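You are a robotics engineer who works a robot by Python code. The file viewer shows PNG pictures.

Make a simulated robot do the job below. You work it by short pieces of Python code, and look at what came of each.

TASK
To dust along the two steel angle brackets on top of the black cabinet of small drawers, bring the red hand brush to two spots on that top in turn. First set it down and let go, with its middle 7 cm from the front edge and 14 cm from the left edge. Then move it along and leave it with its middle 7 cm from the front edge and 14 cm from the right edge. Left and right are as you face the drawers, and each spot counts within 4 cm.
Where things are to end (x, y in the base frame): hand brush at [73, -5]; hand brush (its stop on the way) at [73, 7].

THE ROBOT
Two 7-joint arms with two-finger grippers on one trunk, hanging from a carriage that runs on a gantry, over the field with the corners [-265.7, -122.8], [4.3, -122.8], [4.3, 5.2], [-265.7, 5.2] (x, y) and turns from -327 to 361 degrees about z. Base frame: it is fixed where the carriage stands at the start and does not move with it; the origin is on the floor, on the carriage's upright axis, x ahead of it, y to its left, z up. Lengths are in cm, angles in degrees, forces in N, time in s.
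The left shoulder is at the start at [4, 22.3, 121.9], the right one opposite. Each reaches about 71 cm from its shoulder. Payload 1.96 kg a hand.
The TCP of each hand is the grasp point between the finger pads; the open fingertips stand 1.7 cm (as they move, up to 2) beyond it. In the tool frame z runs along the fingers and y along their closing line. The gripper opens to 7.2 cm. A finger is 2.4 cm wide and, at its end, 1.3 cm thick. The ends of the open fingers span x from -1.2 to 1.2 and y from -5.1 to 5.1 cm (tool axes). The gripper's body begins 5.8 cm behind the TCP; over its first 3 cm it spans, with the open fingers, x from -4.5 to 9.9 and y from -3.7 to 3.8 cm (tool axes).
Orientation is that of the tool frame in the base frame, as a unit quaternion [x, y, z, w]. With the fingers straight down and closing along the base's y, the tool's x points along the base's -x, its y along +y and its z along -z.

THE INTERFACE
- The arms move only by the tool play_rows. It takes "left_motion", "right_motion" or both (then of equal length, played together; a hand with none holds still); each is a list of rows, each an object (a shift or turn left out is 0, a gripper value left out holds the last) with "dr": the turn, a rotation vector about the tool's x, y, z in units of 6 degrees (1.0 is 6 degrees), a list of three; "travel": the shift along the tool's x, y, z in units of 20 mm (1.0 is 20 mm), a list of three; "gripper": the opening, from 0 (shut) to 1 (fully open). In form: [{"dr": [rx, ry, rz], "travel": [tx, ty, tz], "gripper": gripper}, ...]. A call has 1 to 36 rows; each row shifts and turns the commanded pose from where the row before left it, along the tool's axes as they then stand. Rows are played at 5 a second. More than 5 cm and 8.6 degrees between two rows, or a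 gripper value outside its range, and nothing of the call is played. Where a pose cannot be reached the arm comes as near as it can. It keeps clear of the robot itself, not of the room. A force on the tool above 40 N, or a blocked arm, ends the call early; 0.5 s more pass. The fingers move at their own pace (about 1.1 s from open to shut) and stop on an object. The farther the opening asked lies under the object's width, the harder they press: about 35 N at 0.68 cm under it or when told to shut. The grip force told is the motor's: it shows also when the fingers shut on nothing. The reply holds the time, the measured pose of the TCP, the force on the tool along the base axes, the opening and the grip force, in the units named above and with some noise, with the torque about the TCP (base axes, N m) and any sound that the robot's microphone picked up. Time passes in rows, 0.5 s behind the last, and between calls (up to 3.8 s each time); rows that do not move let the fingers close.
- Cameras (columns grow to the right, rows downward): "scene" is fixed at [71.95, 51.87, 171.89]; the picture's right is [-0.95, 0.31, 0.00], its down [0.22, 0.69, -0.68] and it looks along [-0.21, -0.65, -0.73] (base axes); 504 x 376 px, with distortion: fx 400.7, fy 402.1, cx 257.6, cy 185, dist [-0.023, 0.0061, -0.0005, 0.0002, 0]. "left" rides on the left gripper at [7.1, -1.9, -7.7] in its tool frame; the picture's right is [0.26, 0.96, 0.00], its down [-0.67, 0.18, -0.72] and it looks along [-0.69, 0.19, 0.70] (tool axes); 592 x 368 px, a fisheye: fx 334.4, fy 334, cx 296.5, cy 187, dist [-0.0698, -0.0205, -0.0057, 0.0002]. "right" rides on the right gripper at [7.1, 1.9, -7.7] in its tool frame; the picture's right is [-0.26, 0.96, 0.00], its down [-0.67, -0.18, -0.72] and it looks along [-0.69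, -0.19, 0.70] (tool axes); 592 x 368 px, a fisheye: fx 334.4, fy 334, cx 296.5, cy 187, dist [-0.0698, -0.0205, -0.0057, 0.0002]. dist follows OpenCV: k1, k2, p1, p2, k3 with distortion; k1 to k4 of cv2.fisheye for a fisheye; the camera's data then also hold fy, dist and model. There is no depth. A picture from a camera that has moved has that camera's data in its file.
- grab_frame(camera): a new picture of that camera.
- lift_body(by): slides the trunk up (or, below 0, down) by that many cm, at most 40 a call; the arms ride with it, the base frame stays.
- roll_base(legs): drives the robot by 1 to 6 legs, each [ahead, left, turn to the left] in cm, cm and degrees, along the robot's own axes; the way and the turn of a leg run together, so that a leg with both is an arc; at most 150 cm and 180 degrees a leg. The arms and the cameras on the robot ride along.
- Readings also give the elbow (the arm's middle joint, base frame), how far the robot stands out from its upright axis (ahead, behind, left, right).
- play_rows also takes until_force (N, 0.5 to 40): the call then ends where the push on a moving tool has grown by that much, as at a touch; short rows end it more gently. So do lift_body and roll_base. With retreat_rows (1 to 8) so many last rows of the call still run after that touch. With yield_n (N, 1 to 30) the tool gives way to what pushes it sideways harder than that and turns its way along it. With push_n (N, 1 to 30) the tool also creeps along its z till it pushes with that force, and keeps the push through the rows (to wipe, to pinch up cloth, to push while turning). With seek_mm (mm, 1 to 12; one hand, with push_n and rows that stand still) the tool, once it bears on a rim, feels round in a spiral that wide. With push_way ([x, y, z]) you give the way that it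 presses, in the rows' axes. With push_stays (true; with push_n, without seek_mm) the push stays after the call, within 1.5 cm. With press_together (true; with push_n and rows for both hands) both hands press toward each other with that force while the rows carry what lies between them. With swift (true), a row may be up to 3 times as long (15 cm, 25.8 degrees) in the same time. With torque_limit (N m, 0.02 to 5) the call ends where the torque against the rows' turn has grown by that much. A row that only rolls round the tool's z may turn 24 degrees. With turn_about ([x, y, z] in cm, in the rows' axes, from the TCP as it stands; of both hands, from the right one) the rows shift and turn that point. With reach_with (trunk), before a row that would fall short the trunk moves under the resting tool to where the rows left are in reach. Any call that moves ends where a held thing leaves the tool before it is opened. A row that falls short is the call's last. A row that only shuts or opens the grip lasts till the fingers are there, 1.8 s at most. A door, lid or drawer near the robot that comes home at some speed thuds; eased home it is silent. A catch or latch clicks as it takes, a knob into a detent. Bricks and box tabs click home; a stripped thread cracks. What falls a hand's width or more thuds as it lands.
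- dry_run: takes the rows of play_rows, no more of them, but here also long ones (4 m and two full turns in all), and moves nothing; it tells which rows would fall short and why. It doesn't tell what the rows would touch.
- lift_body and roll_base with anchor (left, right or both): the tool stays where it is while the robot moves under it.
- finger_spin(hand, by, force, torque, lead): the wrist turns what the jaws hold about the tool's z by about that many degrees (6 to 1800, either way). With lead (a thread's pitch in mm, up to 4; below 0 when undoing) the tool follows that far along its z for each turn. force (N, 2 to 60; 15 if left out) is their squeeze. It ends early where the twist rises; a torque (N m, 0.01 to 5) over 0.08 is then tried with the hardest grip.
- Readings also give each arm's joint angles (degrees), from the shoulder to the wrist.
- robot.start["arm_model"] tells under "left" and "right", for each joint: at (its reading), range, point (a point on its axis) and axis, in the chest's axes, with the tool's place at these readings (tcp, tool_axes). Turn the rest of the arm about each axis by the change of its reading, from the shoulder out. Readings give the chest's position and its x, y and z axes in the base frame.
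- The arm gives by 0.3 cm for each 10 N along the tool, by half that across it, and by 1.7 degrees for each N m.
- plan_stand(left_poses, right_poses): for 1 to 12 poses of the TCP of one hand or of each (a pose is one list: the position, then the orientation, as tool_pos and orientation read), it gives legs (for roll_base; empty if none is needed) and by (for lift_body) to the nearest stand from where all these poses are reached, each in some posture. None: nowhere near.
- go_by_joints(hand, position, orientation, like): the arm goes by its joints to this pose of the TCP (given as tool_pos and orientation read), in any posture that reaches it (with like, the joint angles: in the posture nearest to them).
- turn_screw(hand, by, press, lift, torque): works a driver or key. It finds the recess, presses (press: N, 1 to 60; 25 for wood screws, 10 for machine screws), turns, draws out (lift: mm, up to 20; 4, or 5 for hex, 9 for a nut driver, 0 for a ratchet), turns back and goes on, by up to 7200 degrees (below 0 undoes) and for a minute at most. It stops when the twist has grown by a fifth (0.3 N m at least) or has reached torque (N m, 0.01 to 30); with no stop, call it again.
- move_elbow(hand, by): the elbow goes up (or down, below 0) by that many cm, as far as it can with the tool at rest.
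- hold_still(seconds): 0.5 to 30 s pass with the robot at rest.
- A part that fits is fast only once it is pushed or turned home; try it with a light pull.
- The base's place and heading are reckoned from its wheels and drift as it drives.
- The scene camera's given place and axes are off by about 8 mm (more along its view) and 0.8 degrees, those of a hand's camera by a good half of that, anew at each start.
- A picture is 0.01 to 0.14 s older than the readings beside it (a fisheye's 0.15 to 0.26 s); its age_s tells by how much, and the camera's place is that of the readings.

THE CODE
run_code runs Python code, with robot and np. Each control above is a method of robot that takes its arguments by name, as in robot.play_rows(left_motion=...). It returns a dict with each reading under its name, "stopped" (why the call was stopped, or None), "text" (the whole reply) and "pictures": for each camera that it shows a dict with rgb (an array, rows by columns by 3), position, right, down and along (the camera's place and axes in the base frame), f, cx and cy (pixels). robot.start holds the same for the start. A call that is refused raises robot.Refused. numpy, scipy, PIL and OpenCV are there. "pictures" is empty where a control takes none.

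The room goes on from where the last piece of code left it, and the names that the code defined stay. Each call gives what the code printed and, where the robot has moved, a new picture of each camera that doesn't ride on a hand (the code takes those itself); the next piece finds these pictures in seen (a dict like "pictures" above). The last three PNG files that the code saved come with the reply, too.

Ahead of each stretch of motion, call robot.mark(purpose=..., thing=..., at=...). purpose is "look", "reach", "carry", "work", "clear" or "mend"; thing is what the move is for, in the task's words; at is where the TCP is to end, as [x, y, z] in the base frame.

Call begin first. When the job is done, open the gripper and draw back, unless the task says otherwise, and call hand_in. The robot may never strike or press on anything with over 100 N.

Request:
begin()

```text
The code runs in /workdir/runs/start0.
t: 0.0
left_tool_pos: [45.62, 24.43, 131.41]
left_orientation: [0.0, 1.0, 0.0, 0.0]
left_force: [-0.1, -0.2, -0.1]
left_torque: [-0.01, 0.04, -0.03]
left_width: 7.2
left_grip_force: 0.0
left_joint angles: [152.0, 1.7, -2.9, 57.1, -2.2, -94.9, -1.1]
left_elbow: [18.83, 23.55, 143.76]
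right_tool_pos: [40.78, -11.9, 136.56]
right_orientation: [0.0, 1.0, 0.001, 0.0]
right_force: [-0.3, -0.6, -0.4]
right_torque: [0.02, -0.01, 0.02]
right_width: 7.2
right_grip_force: 0.1
right_joint angles: [158.4, -12.0, 10.7, 52.4, 27.0, -105.6, -11.7]
right_elbow: [15.91, -16.35, 144.64]
trunk travel left (down, up): [-54.2, 29.8]
robot x, y, heading: [0.03, -0.11, 0.3]
stands out: [50.1, 9.4, 29.7, 28.3]
chest position: [-0.1, -0.03, 121.79]
chest axes: [[1.0, 0.0, 0.0], [0.0, 1.0, 0.0], [0.0, 0.0, 1.0]]
at 0 s; pictures: scene
```

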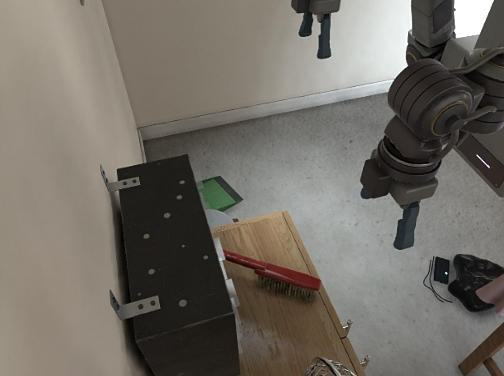

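```python
from PIL import Image
import cv2
print(robot.start.keys())
print(robot.start['arm_model'])
P={}
for c in ['scene','left','right']:
    r=robot.grab_frame(camera=c)
    p=r['pictures'][c]; P[c]=p
    print(c,{k:v for k,v in p.items() if k!='rgb'})
    im=Image.fromarray(p['rgb']); im=im.resize((im.width*2,im.height*2),Image.LANCZOS); im.save(c+'.png')
```

```text
dict_keys(['stopped', 'text', 't', 'left_tool_pos', 'left_orientation', 'left_force', 'left_torque', 'left_width', 'left_grip_force', 'left_joint angles', 'left_elbow', 'right_tool_pos', 'right_orientation', 'right_force', 'right_torque', 'right_width', 'right_grip_force', 'right_joint angles', 'right_elbow', 'trunk travel left (down, up)', 'robot x, y, heading', 'stands out', 'chest position', 'chest axes', 'pictures', 'arm_model'])
{'left': {'at': [152.04, 1.73, -2.85, 57.13, -2.23, -94.87, -1.11], 'range': [[-66.0, 170.0], [-23.0, 147.0], [-147.0, 147.0], [2.0, 144.0], [-84.0, 84.0], [-115.0, 115.0], [-172.0, 172.0]], 'point': [[4.0, 15.79, 0.0], [4.0, 22.27, 0.0], [7.66, 22.5, 6.9], [18.66, 23.19, 21.7], [38.72, 24.38, 26.2], [45.63, 24.51, 26.79], [45.63, 24.51, 21.29]], 'axis': [[0.0, -1.0, 0.0], [-0.8833, 0.0, 0.4689], [-0.4687, -0.0302, -0.8829], [-0.0581, 0.9983, -0.0033], [-0.0848, -0.0016, 0.9964], [0.0194, -0.9998, 0.0], [0.0, 0.0, 1.0]], 'slides': [False, False, False, False, False, False, False], 'tcp': [45.63, 24.51, 9.49], 'tool_axes': [[-1.0, -0.0001, 0.0], [-0.0001, 1.0, 0.0], [0.0, 0.0, -1.0]]}, 'right': {'at': [158.4, -12.0, 10.69, 52.38, 27.01, -105.63, -11.68], 'range': [[-66.0, 170.0], [-23.0, 147.0], [-147.0, 147.0], [2.0, 144.0], [-84.0, 84.0], [-115.0, 115.0], [-172.0, 172.0]], 'point': [[4.0, -15.79, 0.0], [4.0, -22.27, 0.0], [6.81, -20.64, 7.11], [15.88, -16.35, 22.6], [34.16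, -10.68, 30.17], [40.71, -12.03, 32.04], [40.71, -12.03, 26.54]], 'axis': [[0.0, -1.0, 0.0], [0.9298, 0.0, -0.3681], [0.36, 0.2079, 0.9095], [-0.2477, 0.9612, -0.1216], [0.2638, -0.0538, -0.9631], [-0.2027, -0.9792, -0.0008], [0.0, 0.0008, -1.0]], 'slides': [False, False, False, False, False, False, False], 'tcp': [40.71, -12.02, 14.74], 'tool_axes': [[-1.0, 0.0002, 0.0], [0.0002, 1.0, 0.0008], [0.0, 0.0008, -1.0]]}}
scene {'position': array([ 71.95,  51.87, 171.89]), 'right': array([-0.9517,  0.3069,  0.    ]), 'down': array([ 0.2237,  0.6938, -0.6845]), 'along': array([-0.2101, -0.6515, -0.729 ]), 'f': 400.7, 'cx': 257.6, 'cy': 185.0, 'fy': 402.1, 'dist': array([-0.023 ,  0.0061, -0.0005,  0.0002,  0.    ]), 'model': 'radial', 'age_s': 0.021}
left {'position': array([ 38.39,  22.56, 139.13]), 'right': array([-2.619e-01,  9.651e-01,  2.000e-04]), 'down': array([0.6752, 0.183 , 0.7146]), 'along': array([ 0.6896,  0.1873, -0.6995]), 'f': 334.4, 'cx': 296.5, 'cy': 187.0, 'fy': 334.0, 'dist': array([-0.0698, -0.0205, -0.0057,  0.0002]), 'model': 'fisheye', 'age_s': 0.221}
right {'position': array([ 33.6 , -10.2 , 144.34]), 'right': array([0.2635, 0.9646, 0.0017]), 'down': array([ 0.6739, -0.1854,  0.7152]), 'along': array([ 0.6902, -0.1874, -0.6989]), 'f': 334.4, 'cx': 296.5, 'cy': 187.0, 'fy': 334.0, 'dist': array([-0.0698, -0.0205, -0.0057,  0.0002]), 'model': 'fisheye', 'age_s': 0.243}
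at 0 s; pictures: scene.png, left.png, right.png
```

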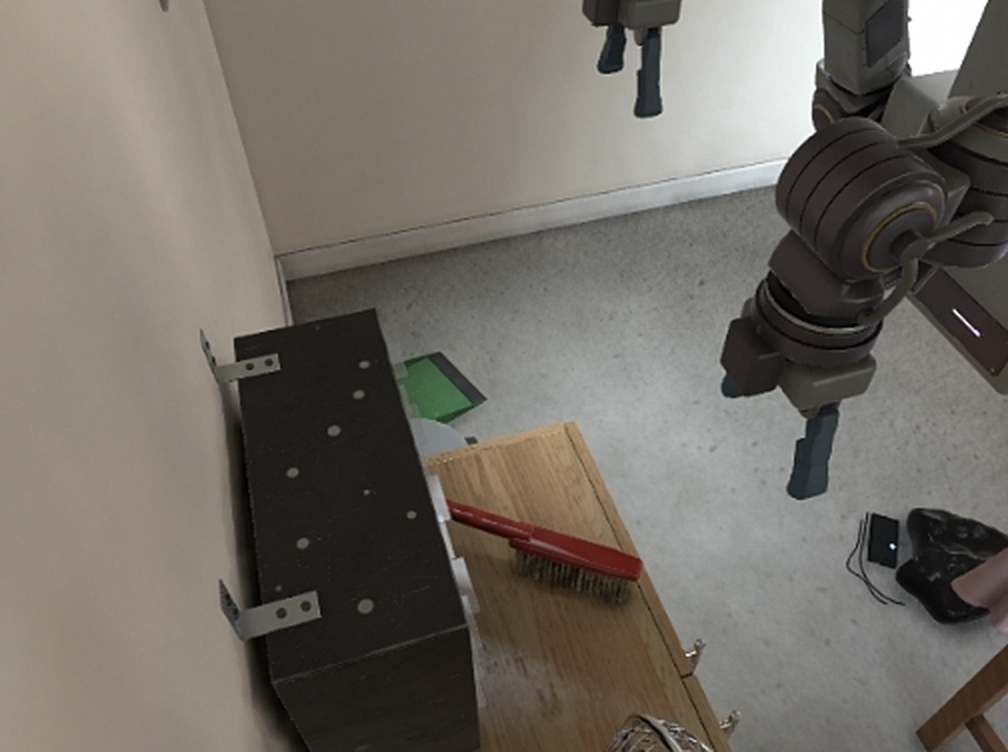

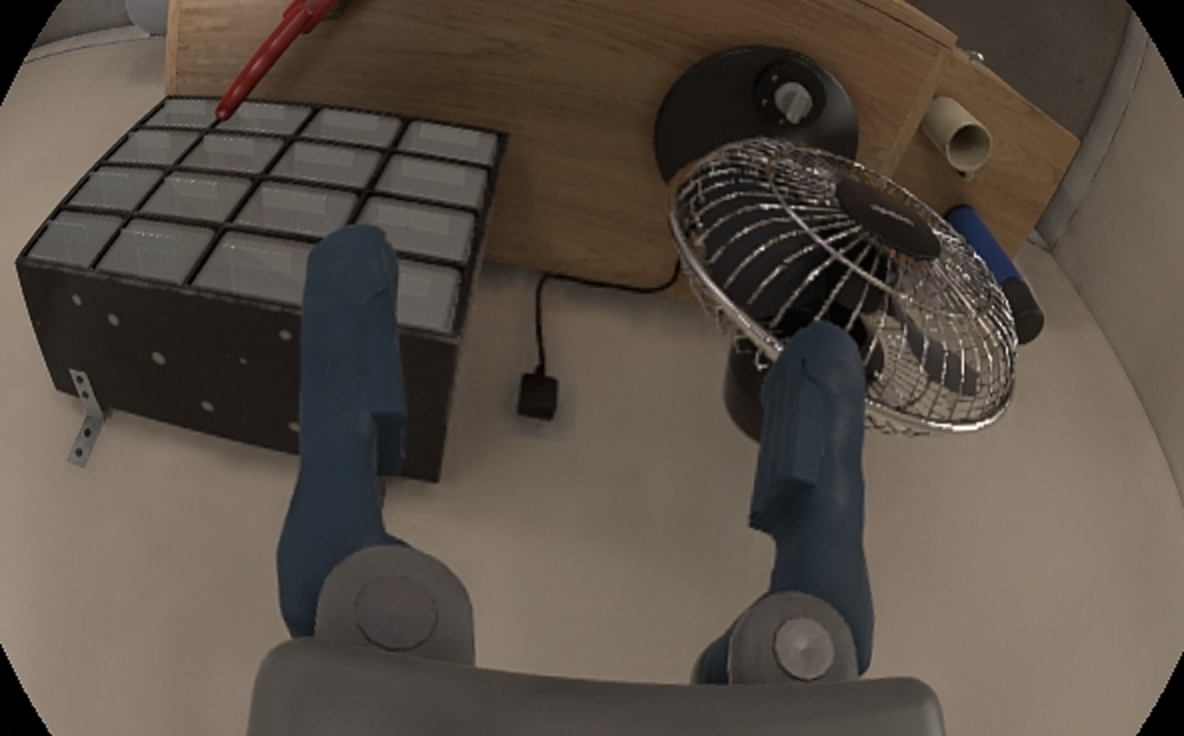

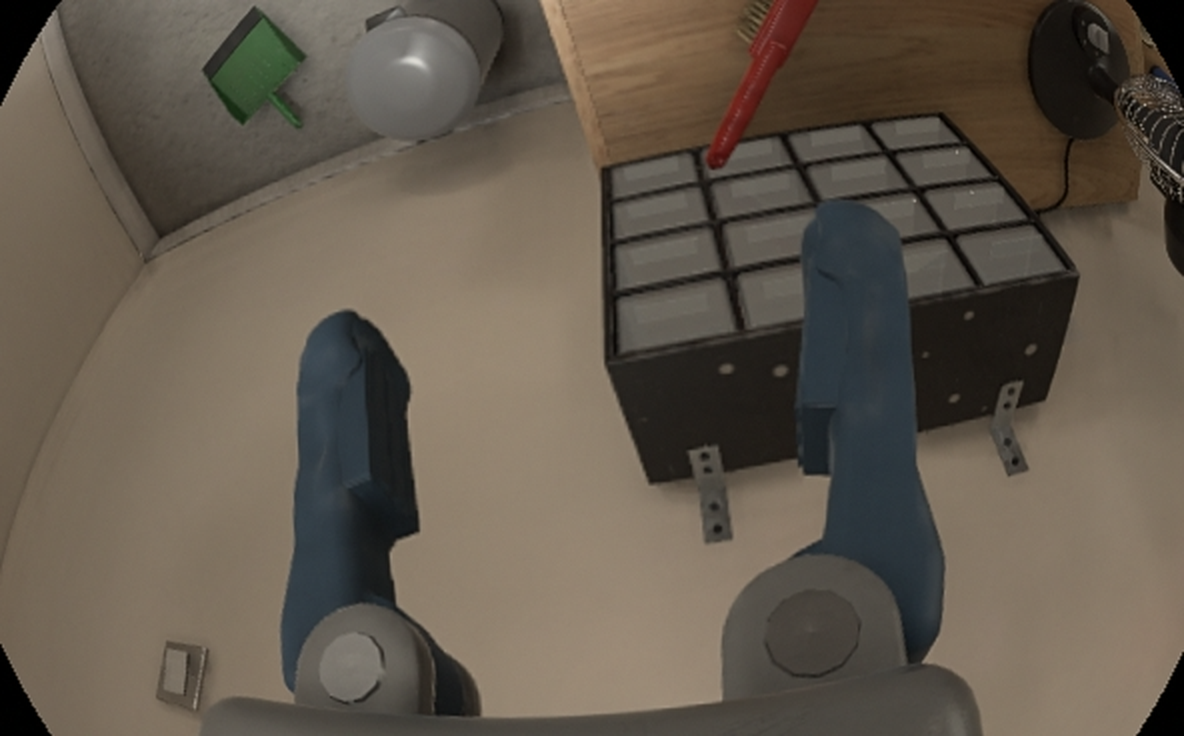

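```python
from scipy.spatial.transform import Rotation as R
def K(p): return np.array([[p['f'],0,p['cx']],[0,p.get('fy',p['f']),p['cy']],[0,0,1.]])
def ray(p,uv):
    pt=np.array([[uv]],float)
    if p['model']=='fisheye': n=cv2.fisheye.undistortPoints(pt,K(p),np.array(p['dist'],float))[0,0]
    else: n=cv2.undistortPoints(pt,K(p),np.array(p['dist'],float))[0,0]
    d=n[0]*p['right']+n[1]*p['down']+p['along']
    return np.array(p['position'],float),d/np.linalg.norm(d)
def proj(p,X):
    X=np.atleast_2d(np.array(X,float))-p['position']
    c=np.stack([X@p['right'],X@p['down'],X@p['along']],1).reshape(-1,1,3)
    if p['model']=='fisheye': u=cv2.fisheye.projectPoints(c,np.zeros(3),np.zeros(3),K(p),np.array(p['dist'],float))[0]
    else: u=cv2.projectPoints(c,np.zeros(3),np.zeros(3),K(p),np.array(p['dist'],float))[0]
    return u.reshape(-1,2)
def tri(obs):
    A=np.zeros((3,3));b=np.zeros(3);rs=[]
    for p,uv in obs:
        o,d=ray(p,uv);M=np.eye(3)-np.outer(d,d);A+=M;b+=M@o;rs.append((o,M))
    X=np.linalg.solve(A,b)
    return X.round(2),[round(float(np.linalg.norm(M@(X-o))),2) for o,M in rs]
def onz(p,uv,z):
    o,d=ray(p,uv);return (o+d*(z-o[2])/d[2]).round(2)
h=lambda u,v:((u+.5)/2-.5,(v+.5)/2-.5)
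F={'FR':[(375,309),(18,260),(607,361)],'BR':[(234,338),(58,390),(650,483)],'FL':[(468,625),(460,340),(1078,274)],'BL':[(274,682),(438,481),(1046,399)],
'tip':[None,(220,116),(715,164)],'botFR':[None,(166,97),(602,168)],'botFL':[None,(508,133),(942,114)],'neck':[(530,532),(296,15),(768,55)]}
for k,v in F.items():
    print(k,tri([(P[c],h(*u)) for c,u in zip(['scene','left','right'],v) if u]))
def crop(p,box,s,name):
    im=Image.fromarray(p['rgb']).crop(box); im=im.resize((im.width*s,im.height*s),Image.BICUBIC); im.save(name)
crop(P['scene'],(200,200,360,330),7,'a.png')
crop(P['left'],(70,0,210,90),8,'b.png')
crop(P['right'],(310,0,450,100),8,'c.png')
```

```text
FR (array([ 66.75, -17.89, 109.58]), [0.32, 0.46, 0.3])
BR (array([ 82.53, -17.95, 109.69]), [0.26, 0.42, 0.32])
FL (array([ 66.68,  22.03, 109.69]), [0.3, 0.2, 0.21])
BL (array([ 82.33,  22.06, 109.77]), [0.2, 0.31, 0.29])
tip (array([65.52, -6.52, 86.65]), [0.12, 0.12])
botFR (array([ 66.84, -18.19,  79.91]), [0.15, 0.15])
botFL (array([66.38, 21.68, 80.56]), [0.03, 0.03])
neck (array([54.56,  1.05, 86.17]), [0.92, 0.4, 0.56])
at 0 s; pictures: a.png, b.png, c.png
```

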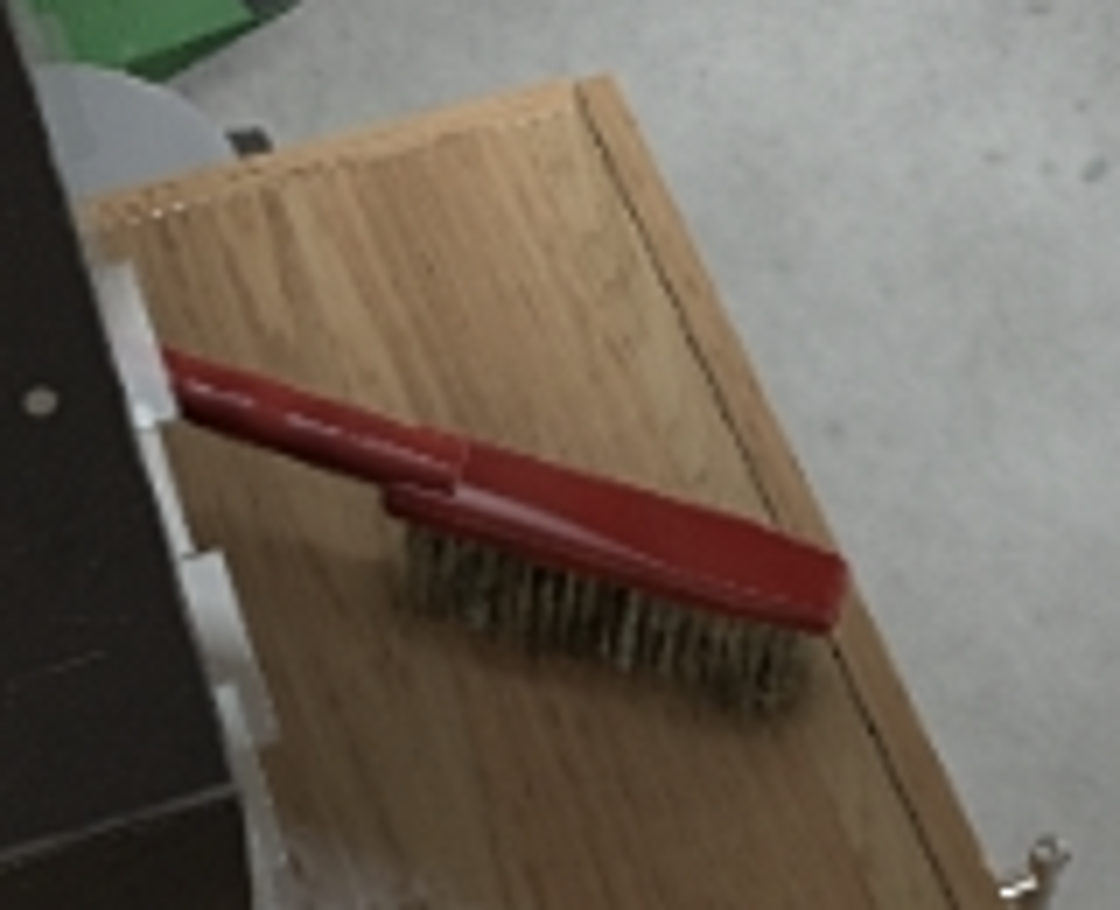

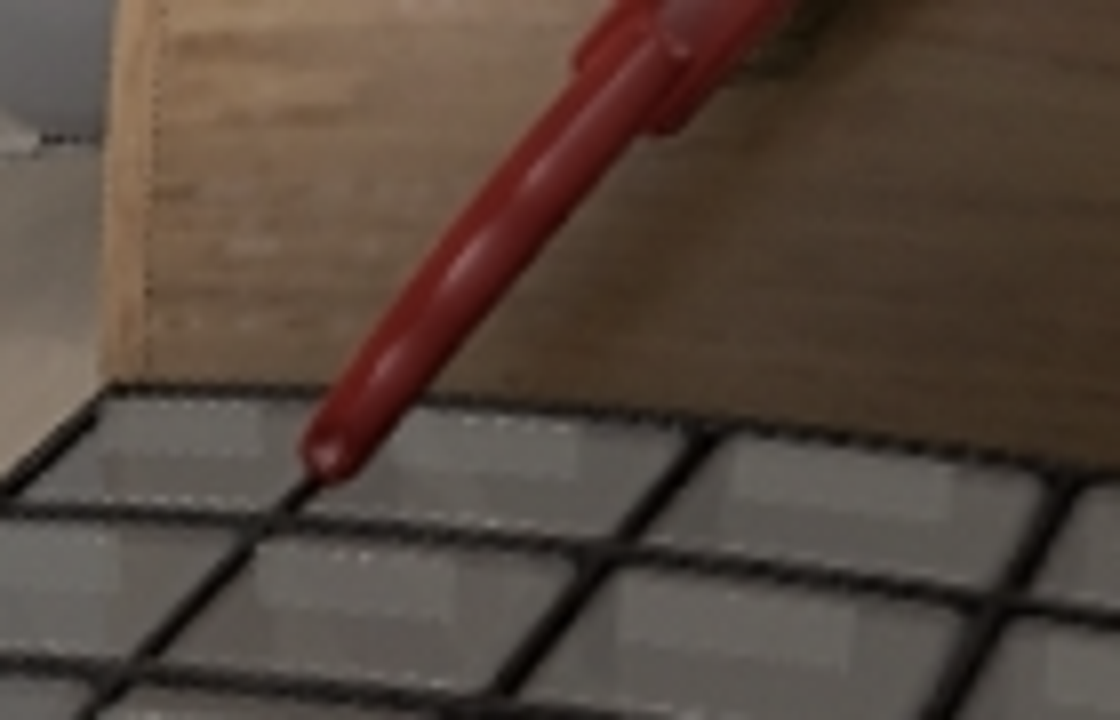

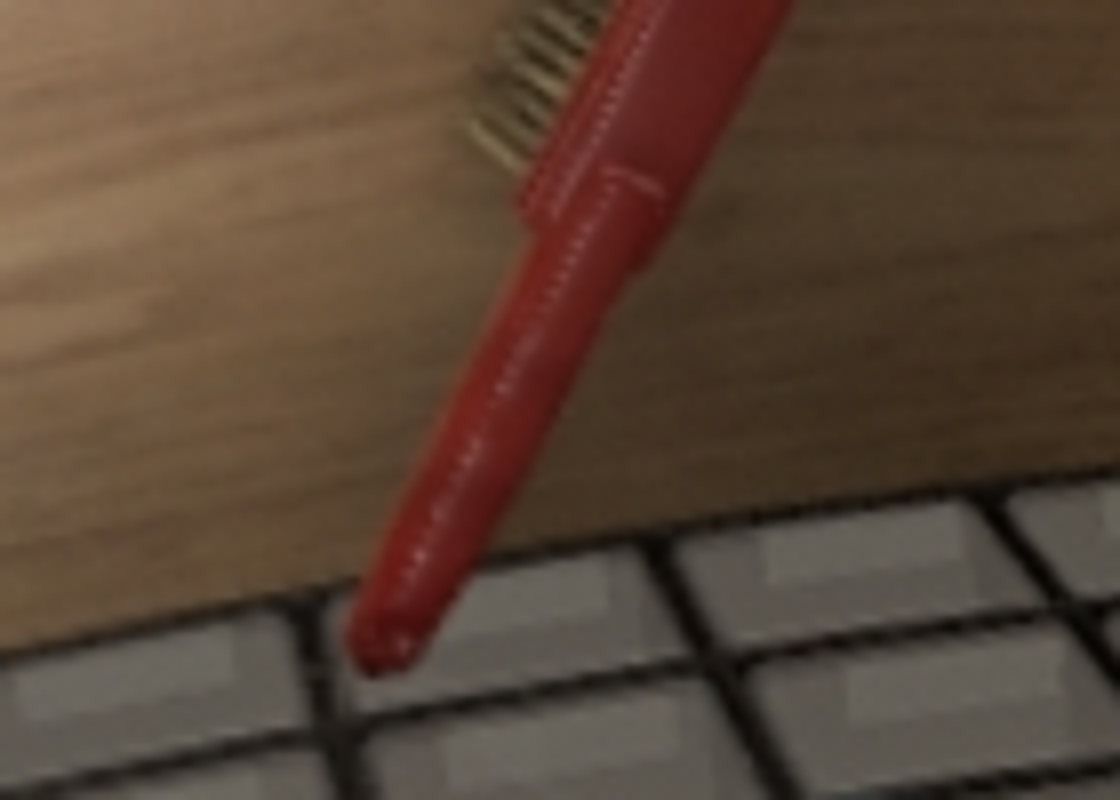

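```python
S=lambda u,v:(200+(u+.5)/7-.5,200+(v+.5)/7-.5)
L=lambda u,v:(70+(u+.5)/8-.5,(v+.5)/8-.5)
Rr=lambda u,v:(310+(u+.5)/8-.5,(v+.5)/8-.5)
print('handle start top',tri([(P['scene'],S(464,460)),(P['left'],L(668,40)),(P['right'],Rr(635,176))]))
print('head corner +y low',tri([(P['scene'],S(388,510)),(P['left'],L(668,134)),(P['right'],Rr(645,268))]))
print('head corner -y',tri([(P['left'],L(572,66)),(P['right'],Rr(520,212))]))
print('tip',tri([(P['left'],L(325,462)),(P['right'],Rr(380,650))]))
for z in (85,86,87):
    print(z,[onz(P['scene'],S(*u),z) for u in [(845,560),(830,615),(464,460),(170,372),(650,540)]])
for z in (80,):
    print('bristle foot',[onz(P['scene'],S(*u),z) for u in [(410,612),(780,715)]],'table',[onz(P['scene'],S(*u),z) for u in [(612,72),(1000,880),(90,205)]])
print('bracket R',tri([(P['scene'],h(278,362)),(P['left'],h(77,371)),(P['right'],h(703,448))]))
print('bracket L',tri([(P['scene'],h(319,604)),(P['right'],h(1011,382))]))
print('fan base knob',tri([(P['left'],h(792,100)),(P['right'],h(1098,38))]))
print('fan rim',tri([(P['left'],h(672,215)),(P['right'],h(1118,100))]), tri([(P['left'],h(700,290)),(P['scene'],h(650,716))]))
def quat(yaw,tilt=0):
    return (R.from_euler('z',yaw,degrees=True)*R.from_euler('y',-tilt,degrees=True)*R.from_quat([0,1,0,0])).as_quat().round(5).tolist()
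poses=[[52,2.5,85.5]+quat(-35),[50,2.5,118]+quat(-60),[73,9.5,118]+quat(-90),[73,9.5,115]+quat(-90),[73,-2.5,115]+quat(-90),[73,-2.5,122]+quat(-90)]
print(robot.plan_stand(left_poses=poses)['text'])
print(robot.plan_stand(right_poses=poses)['text'])
```

```text
handle start top (array([53.92,  1.89, 86.53]), [0.21, 0.35, 0.21])
head corner +y low (array([56.77,  1.94, 85.15]), [0.31, 0.31, 0.1])
head corner -y (array([55.11, -0.92, 85.12]), [0.32, 0.32])
tip (array([65.46, -6.51, 86.46]), [0.17, 0.17])
85 [array([42.03,  8.94, 85.  ]), array([43.39, 10.73, 85.  ]), array([53.38,  1.04, 85.  ]), array([62.47, -5.8 , 85.  ]), array([48.22,  6.11, 85.  ])]
86 [array([42.38,  9.44, 86.  ]), array([43.72, 11.21, 86.  ]), array([53.6 ,  1.63, 86.  ]), array([62.58, -5.13, 86.  ]), array([48.49,  6.64, 86.  ])]
87 [array([42.72,  9.93, 87.  ]), array([44.05, 11.68, 87.  ]), array([53.81,  2.21, 87.  ]), array([62.69, -4.47, 87.  ]), array([48.76,  7.16, 87.  ])]
bristle foot [array([56.22,  3.55, 80.  ]), array([45.01, 11.42, 80.  ])] table [array([ 40.25, -17.95,  80.  ]), array([40.27, 19.32, 80.  ]), array([ 63.  , -17.92,  80.  ])]
bracket R (array([ 78.19, -12.61, 110.04]), [0.24, 0.17, 0.29])
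bracket L (array([ 78.1 ,  16.67, 110.  ]), [0.26, 0.26])
fan base knob (array([53.41, 44.55, 85.83]), [0.04, 0.04])
fan rim (array([ 56.11,  32.69, 103.05]), [2.24, 2.24]) (array([ 56.59,  33.87, 112.71]), [0.8, 0.8])
legs: [[4.31, 0.0, 0.0], [0.0, 0.0, -60.0]]
by: 10.0
legs: [[4.31, 0.0, 0.0], [0.0, 0.0, 90.0]]
by: 10.0
at 0 s; pictures: scene
```

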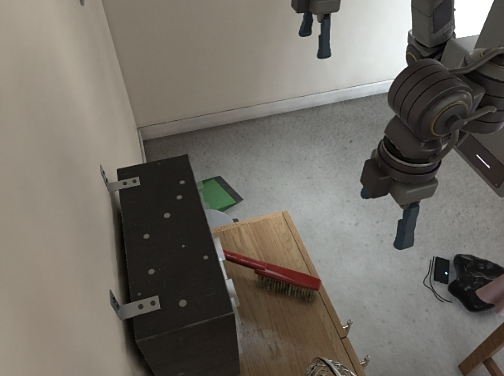

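```python
robot.mark(purpose="reach",thing="red hand brush",at=[52.3,3.3,85.4])
r=robot.roll_base(legs=[[4.2,1.0,-60]])
print(r['text'])
from scipy.interpolate import CubicSpline, PchipInterpolator
from scipy.spatial.transform import Slerp
def rows_from(p0,q0,poses,grips=None):
    rows=[];p=np.array(p0,float);Q=R.from_quat(q0)
    for i,(pp,qq) in enumerate(poses):
        Qn=R.from_quat(qq)
        row={'travel':(Q.inv().apply(np.array(pp)-p)/2).tolist(),'dr':((Q.inv()*Qn).as_rotvec(degrees=True)/6).tolist()}
        if grips is not None and grips[i] is not None: row['gripper']=float(grips[i])
        rows.append(row);p=np.array(pp,float);Q=Qn
    return rows
cur=(r['left_tool_pos'],r['left_orientation'])
way=[([50,4,102],quat(-37)),([52.3,3.3,85.4],quat(-37)),([49,3.5,88],quat(-38)),([49,5,105],quat(-55)),([55,7,119],quat(-80)),([73.2,10,119],quat(-90)),([73.2,10,115],quat(-90)),([73.2,10,120],quat(-90)),([73.2,-2,117],quat(-90)),([73.2,-2,115],quat(-90)),([73.2,-2,121],quat(-90)),([60,-2,128],quat(-90))]
print(robot.dry_run(left_motion=rows_from(*cur,way))['text'])
def snap(c,name=None,s=2):
    p=robot.grab_frame(camera=c)['pictures'][c]
    im=Image.fromarray(p['rgb']); im.resize((im.width*s,im.height*s),Image.LANCZOS).save(name or c+'.png'); return p
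L1=snap('left')
```

```text
t: 3.1
left_tool_pos: [47.97, -28.67, 131.37]
left_orientation: [0.501, 0.865, 0.0, 0.0]
left_force: [0.4, 0.6, 0.2]
left_torque: [0.01, -0.05, -0.01]
left_width: 7.2
left_grip_force: 0.0
left_joint angles: [152.0, 1.7, -2.9, 57.1, -2.2, -94.9, -1.1]
left_elbow: [33.44, -6.03, 143.31]
right_tool_pos: [13.85, -42.58, 136.55]
right_orientation: [0.501, 0.865, 0.001, 0.0]
right_force: [-0.2, 0.5, -0.6]
right_torque: [0.02, -0.01, 0.03]
right_width: 7.2
right_grip_force: 0.0
right_joint angles: [158.4, -12.0, 10.7, 52.4, 27.0, -105.6, -11.7]
right_elbow: [-2.23, -23.02, 144.46]
trunk travel left (down, up): [-54.2, 29.8]
robot x, y, heading: [3.93, -1.3, -60.1]
stands out: [50.1, 9.4, 29.7, 28.3]
chest position: [4.09, -1.1, 121.88]
chest axes: [[0.4964, -0.8681, 0.0], [0.8681, 0.4964, 0.0001], [-0.0001, 0.0, 1.0]]
every row is in reach
at 3 s; pictures: scene, left.png
```

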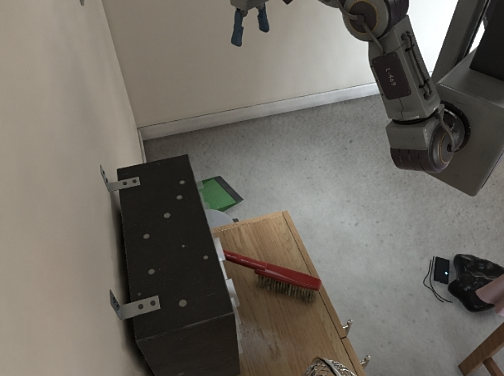

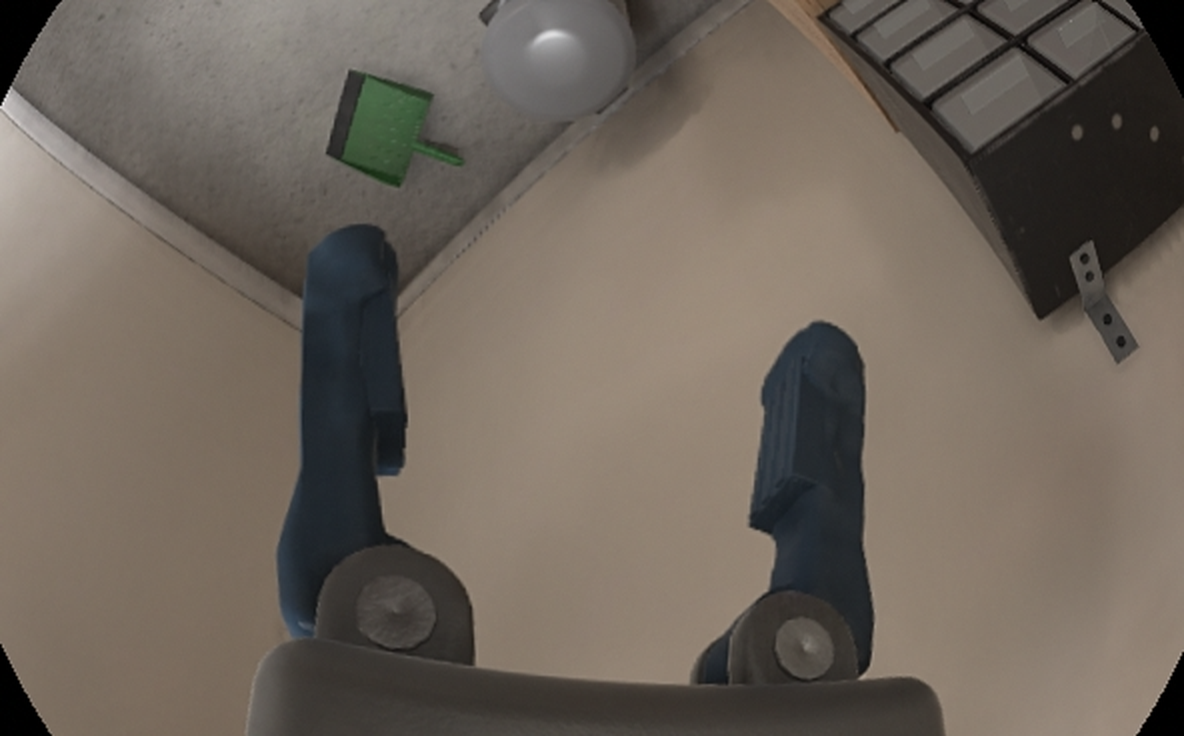

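```python
def yaw_of(q):
    v=-R.from_quat(q).apply([1,0,0]); return np.degrees(np.arctan2(v[1],v[0]))
def path(pts,n):
    # pts: rows of x,y,z,yaw ; smooth, eased
    pts=np.array(pts,float)
    d=np.r_[0,np.cumsum(np.linalg.norm(np.diff(pts[:,:3],axis=0),axis=1)+1e-6)]
    f=PchipInterpolator(d/d[-1],pts)
    v=np.sin(np.pi*(np.arange(n)+.5)/n)**0.8; s=np.cumsum(v)/v.sum()
    return [(f(x)[:3],quat(f(x)[3])) for x in s]
def here(r): return list(r['left_tool_pos'])+[yaw_of(r['left_orientation'])]
def mx(rows): return max(np.linalg.norm(x['travel'])*2 for x in rows),max(np.linalg.norm(x['dr'])*6 for x in rows)
def brief(r): print({k:r[k] for k in r if k.startswith('left') or k in('t','stopped','chest position')}); print([l for l in r['text'].split('\n') if not l.startswith(('left_','right_','chest','stands','trunk','robot x','t:'))])
rows=rows_from(*cur,path([here(r),[50.5,-6,112,-44],[52,3.5,95,-36.8]],16))
d=robot.dry_run(left_motion=rows)['text']; print(mx(rows),d)
if d.startswith('every'):
    r=robot.play_rows(left_motion=rows); brief(r)
    L2=snap('left'); S2=snap('scene')
```

```text
(np.float64(4.433843105914596), np.float64(2.2743644851920606)) every row is in reach
{'stopped': None, 't': 6.8, 'left_tool_pos': [51.98, 3.51, 94.86], 'left_orientation': [0.317, 0.949, -0.001, 0.0], 'left_force': [-0.4, 0.6, 0.6], 'left_torque': [0.0, -0.01, 0.0], 'left_width': 7.2, 'left_grip_force': 0.0, 'left_joint angles': [138.3, 24.0, -50.7, 127.6, -19.1, -8.1, -26.1], 'left_elbow': [44.28, -1.94, 137.93], "left joints allow a turn about the tool's z of": [150.0, -210.0], 'chest position': [4.13, -1.23, 122.03]}
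["left joints allow a turn about the tool's z of: [150.0, -210.0]"]
at 7 s; pictures: scene, left.png, scene.png
```

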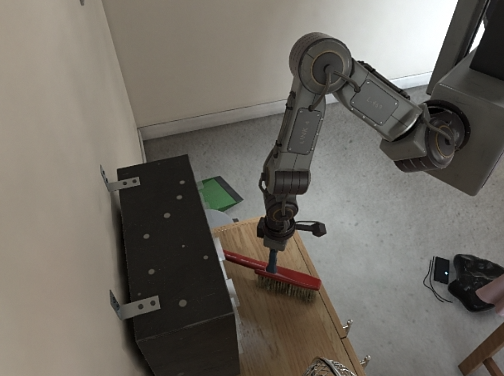

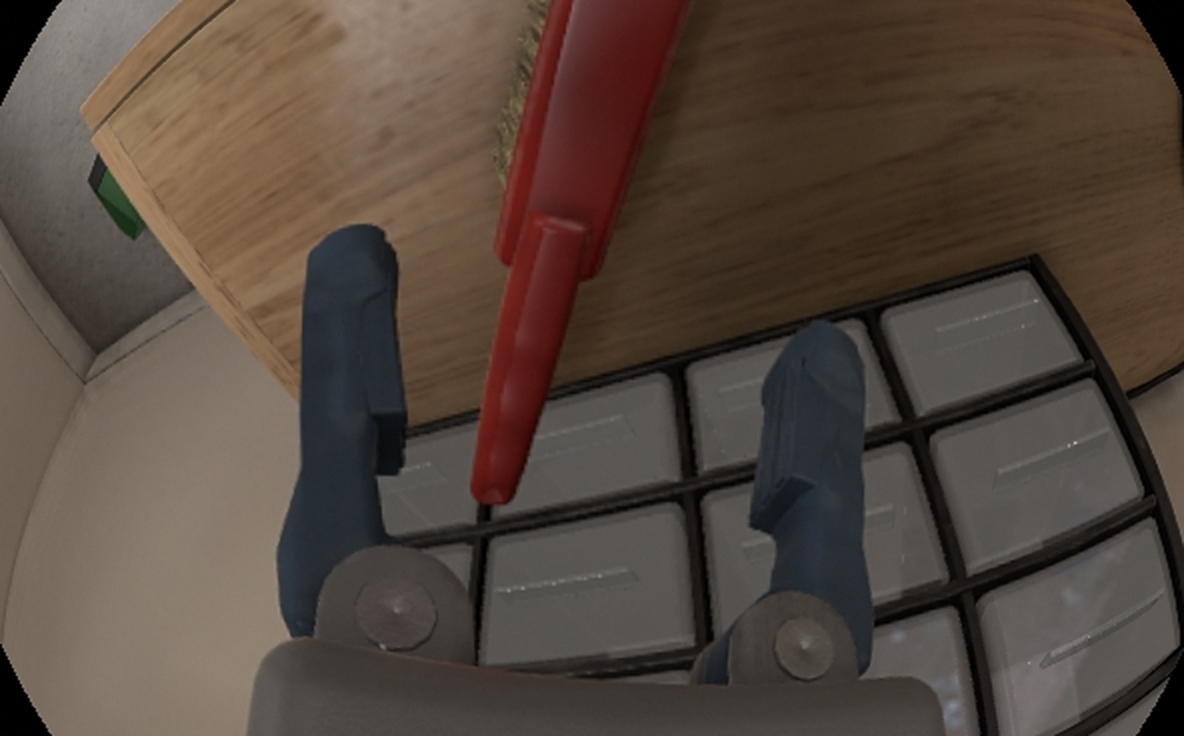

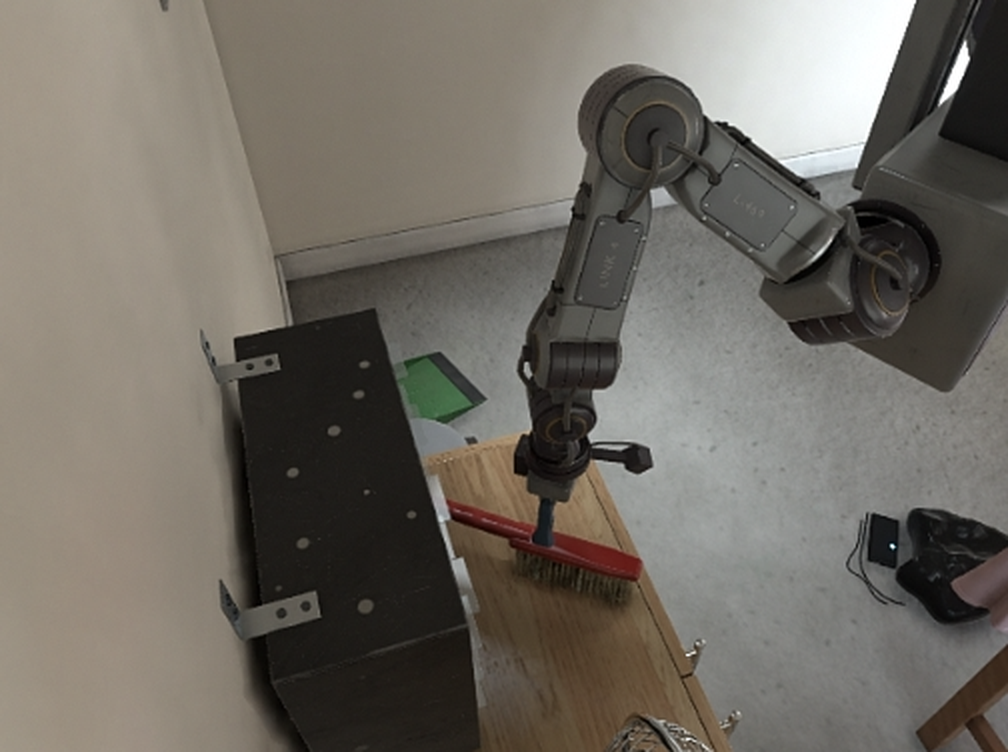

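```python
print('handle start',tri([(P['scene'],S(464,460)),(P['left'],L(668,40)),(P['right'],Rr(635,176)),(L2,h(562,222))]))
print('corner +y',tri([(P['scene'],S(388,510)),(P['left'],L(668,134)),(P['right'],Rr(645,268)),(L2,h(596,277))]))
print('corner -y',tri([(P['left'],L(572,66)),(P['right'],Rr(520,212)),(L2,h(497,258))]))
print('tip',tri([(P['left'],L(325,462)),(P['right'],Rr(380,650)),(L2,h(493,494))]))
print('botFL',tri([(P['left'],h(508,133)),(P['right'],h(942,114)),(L2,h(1038,254))]), onz(L2,h(1038,254),80))
print('table corner',tri([(P['scene'],S(612,72)),(L2,h(80,108))]))
Q=R.from_quat(r['left_orientation']);p0=np.array(r['left_tool_pos'])
for nm,u,z in [('l0',(497,250),85.3),('l1',(522,130),85.3),('l2',(551,2),85.3),('r0',(600,268),85),('r1',(645,135),85.5),('r2',(692,2),85.5),('hs',(562,222),86.5),('tip',(493,494),86.5)]:
    X=onz(L2,h(*u),z); print(nm,X,Q.inv().apply(X-p0).round(2))
crop(L2,(200,0,400,270),4,'a.png')
```

```text
handle start (array([53.94,  1.84, 86.67]), [0.26, 0.33, 0.24, 0.26])
corner +y (array([56.79,  1.86, 85.45]), [0.5, 0.14, 0.19, 0.48])
corner -y (array([55.02, -0.95, 85.59]), [0.32, 0.39, 0.22])
tip (array([65.36, -6.49, 86.67]), [0.18, 0.18, 0.08])
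botFL (array([66.71, 21.7 , 79.9 ]), [0.05, 0.29, 0.26]) [66.58 21.33 80.  ]
table corner (array([ 41.22, -16.1 ,  82.19]), [0.23, 0.23])
l0 [55.08 -1.13 85.3 ] [-5.26 -1.83  9.57]
l1 [51.53  1.4  85.3 ] [-0.9  -1.94  9.56]
l2 [48.23  3.71 85.3 ] [ 3.12 -2.08  9.56]
r0 [57.18  1.56 85.  ] [-5.32  1.59  9.86]
r1 [52.89  4.59 85.5 ] [-0.07  1.43  9.36]
r2 [49.46  7.13 85.5 ] [4.2  1.4  9.35]
hs [54.21  1.55 86.5 ] [-2.95 -0.21  8.36]
tip [65.64 -6.73 86.5 ] [-17.07   0.04   8.37]
at 7 s; pictures: a.png
```

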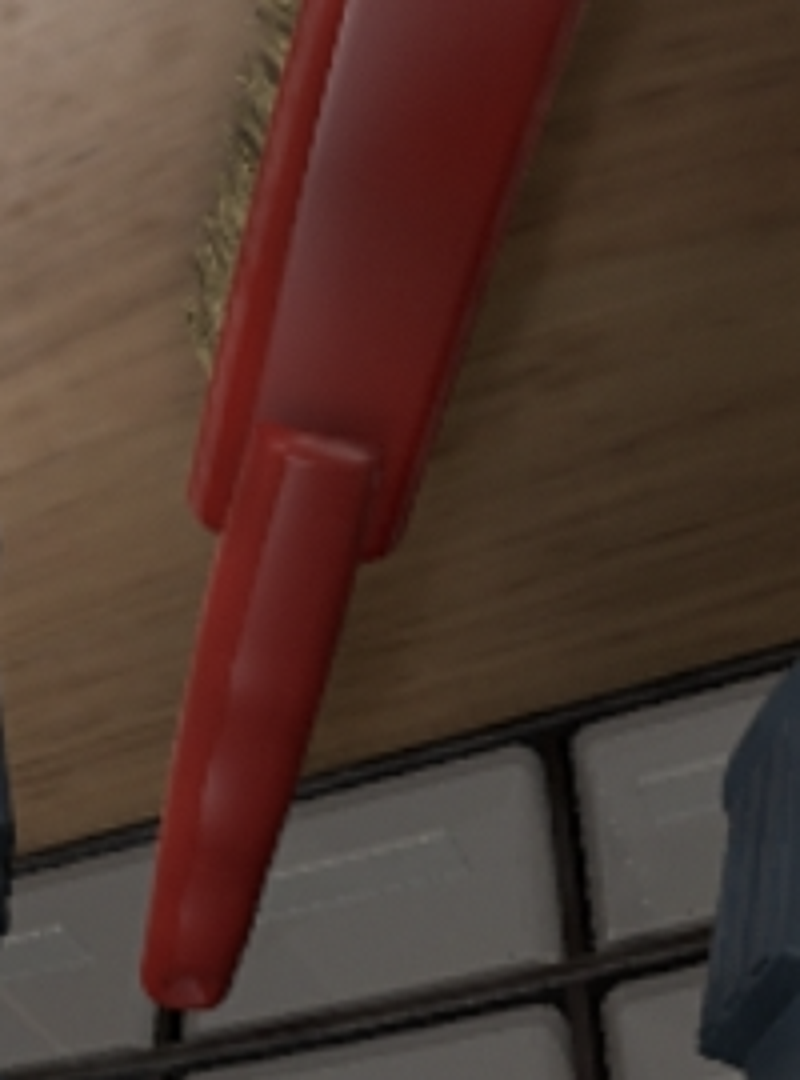

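```python
G=[51.85,3.33,85.4,-36.0]
robot.mark(purpose="reach",thing="red hand brush",at=G[:3])
cmd=[52,3.5,95,-36.8]
def mk(cmd,pts,n,grips=None): return rows_from(cmd[:3],quat(cmd[3]),path([cmd]+pts,n),grips)
rows=mk(cmd,[G],7)+[{'gripper':1.0},{'gripper':0.0}]
r=robot.play_rows(left_motion=rows); brief(r); cmd=G
L3=snap('left'); S3=snap('scene')
```

```text
{'stopped': None, 't': 10.1, 'left_tool_pos': [51.81, 3.33, 85.41], 'left_orientation': [0.31, 0.951, -0.002, -0.002], 'left_force': [0.0, -0.6, -0.5], 'left_mean force': [-0.27, -0.14, -0.15], 'left_torque': [-0.02, 0.01, 0.02], 'left_width': 3.32, 'left_grip_force': 35.0, 'left_joint angles': [117.9, 36.0, -34.6, 115.8, -16.2, 2.4, -22.7], 'left_elbow': [49.04, -1.65, 129.55], "left joints allow a turn about the tool's z of": [170.0, -210.0], 'chest position': [4.12, -1.23, 122.03]}
["left joints allow a turn about the tool's z of: [170.0, -210.0]"]
at 10 s; pictures: scene, left.png, scene.png
```

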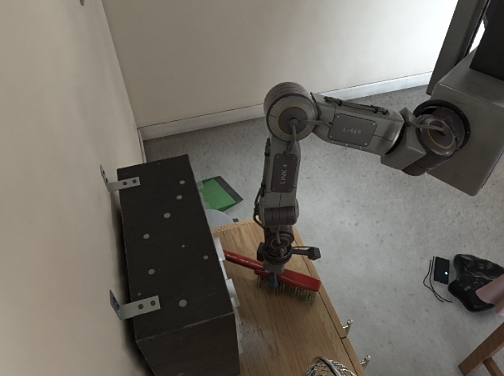

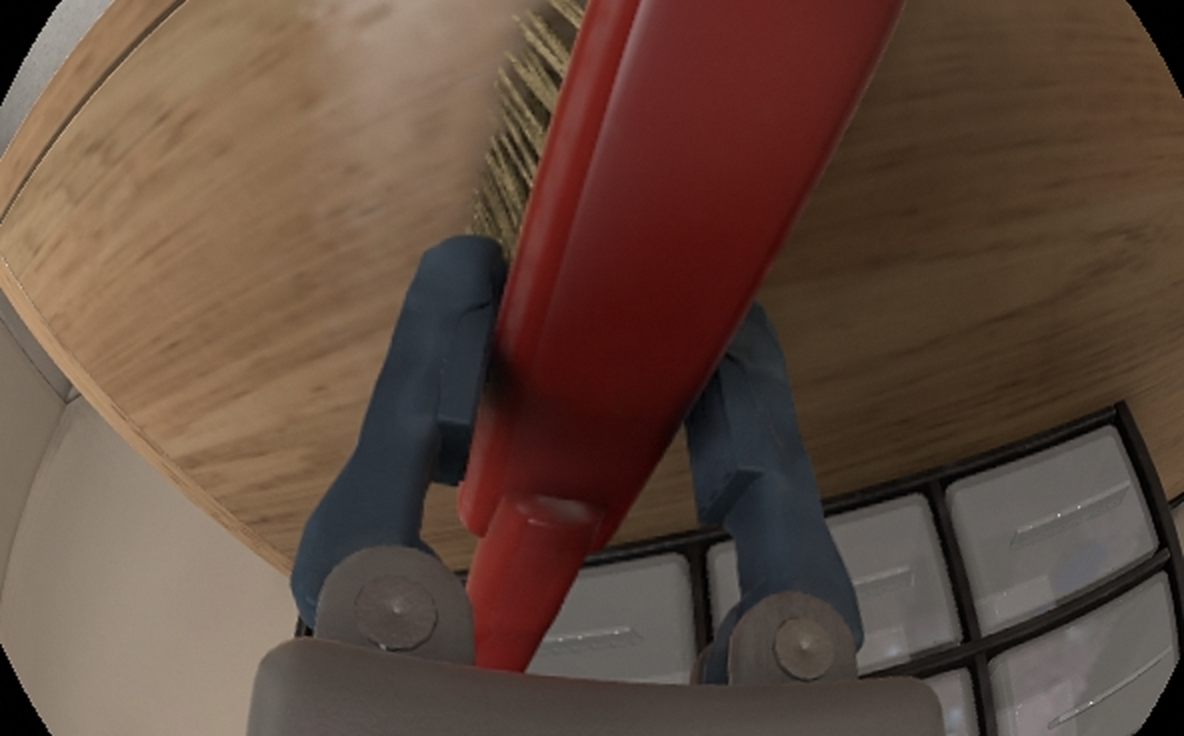

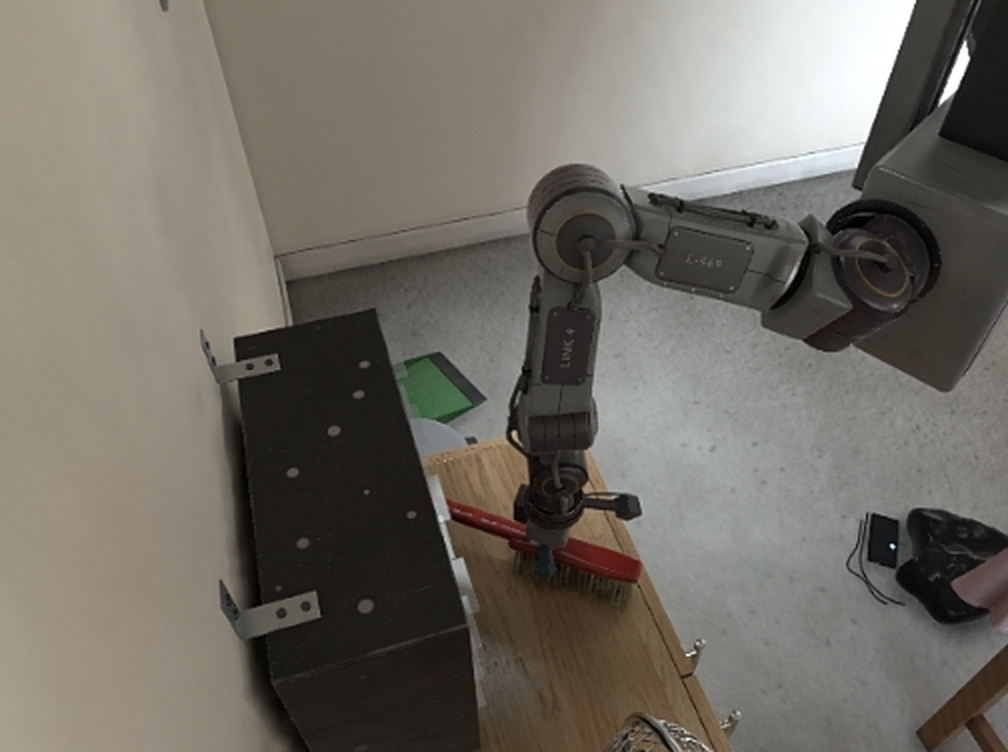

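```python
A=[73.3,10.5,117.3,-90]
pts=[[50.3,4.2,86.3,-38],[48.8,5,89.5,-44],[50.5,6.5,105,-66],[55.5,8,117,-82],[64,9.5,120.5,-89],[71.5,10.3,119.3,-90],A]
pp=path([cmd]+pts,26)
for p,q in pp:
    Q=R.from_quat(q); print(p.round(1),'tip',(p+Q.apply([-17.3,0,-1.2])).round(1))
rows=mk(cmd,pts,26)
d=robot.dry_run(left_motion=rows)['text']; print(mx(rows),d)
if d.startswith('every'):
    robot.mark(purpose="carry",thing="red hand brush",at=[73.3,10.5,115.1])
    r=robot.play_rows(left_motion=rows); brief(r); cmd=A
    L4=snap('left'); S4=snap('scene')
```

```text
[51.6  3.5 85.5] tip [65.5 -6.7 86.7]
[50.9  3.9 85.8] tip [64.7 -6.5 87. ]
[50.2  4.3 86.5] tip [63.7 -6.5 87.7]
[49.3  4.7 87.7] tip [62.4 -6.6 88.9]
[48.8  5.  89.4] tip [61.3 -7.  90.6]
[48.8  5.3 91.4] tip [60.6 -7.4 92.6]
[49.   5.5 93.7] tip [60.  -7.8 94.9]
[49.2  5.7 96.2] tip [59.3 -8.3 97.4]
[49.5  6.  98.9] tip [ 58.7  -8.7 100.1]
[ 50.    6.2 101.8] tip [ 58.2  -9.  103. ]
[ 50.4   6.5 104.7] tip [ 57.6  -9.3 105.9]
[ 51.1   6.8 107.7] tip [ 57.1  -9.4 108.9]
[ 52.1   7.1 110.9] tip [ 57.   -9.5 112.1]
[ 53.3   7.5 113.8] tip [ 57.1  -9.4 115. ]
[ 54.8   7.8 116.2] tip [ 57.6  -9.2 117.4]
[ 56.6   8.2 117.9] tip [ 58.5  -8.9 119.1]
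[ 59.1   8.7 119.3] tip [ 60.3  -8.5 120.5]
[ 61.9   9.2 120.2] tip [ 62.4  -8.1 121.4]
[ 64.4   9.5 120.5] tip [ 64.7  -7.7 121.7]
[ 66.7   9.8 120.3] tip [ 66.9  -7.5 121.5]
[ 68.9  10.  120. ] tip [ 69.   -7.3 121.2]
[ 70.6  10.2 119.6] tip [ 70.6  -7.1 120.8]
[ 71.8  10.3 119.1] tip [ 71.8  -7.  120.3]
[ 72.6  10.4 118.3] tip [ 72.6  -6.9 119.5]
[ 73.1  10.5 117.6] tip [ 73.1  -6.8 118.8]
[ 73.3  10.5 117.3] tip [ 73.3  -6.8 118.5]
(np.float64(3.3484205942226883), np.float64(4.034110220600929)) every row is in reach
{'stopped': None, 't': 15.9, 'left_tool_pos': [73.24, 10.47, 117.23], 'left_orientation': [0.709, 0.705, 0.002, -0.001], 'left_force': [0.1, -0.1, -3.1], 'left_torque': [-0.04, -0.02, -0.03], 'left_width': 3.32, 'left_grip_force': 35.1, 'left_joint angles': [154.3, 43.7, -64.0, 50.9, -33.6, -78.0, -68.4], 'left_elbow': [46.83, 8.52, 136.9], "left joints allow a turn about the tool's z of": [140.0, -330.0], 'chest position': [4.11, -1.23, 122.02]}
["left joints allow a turn about the tool's z of: [140.0, -330.0]"]
at 16 s; pictures: scene, left.png, scene.png
```

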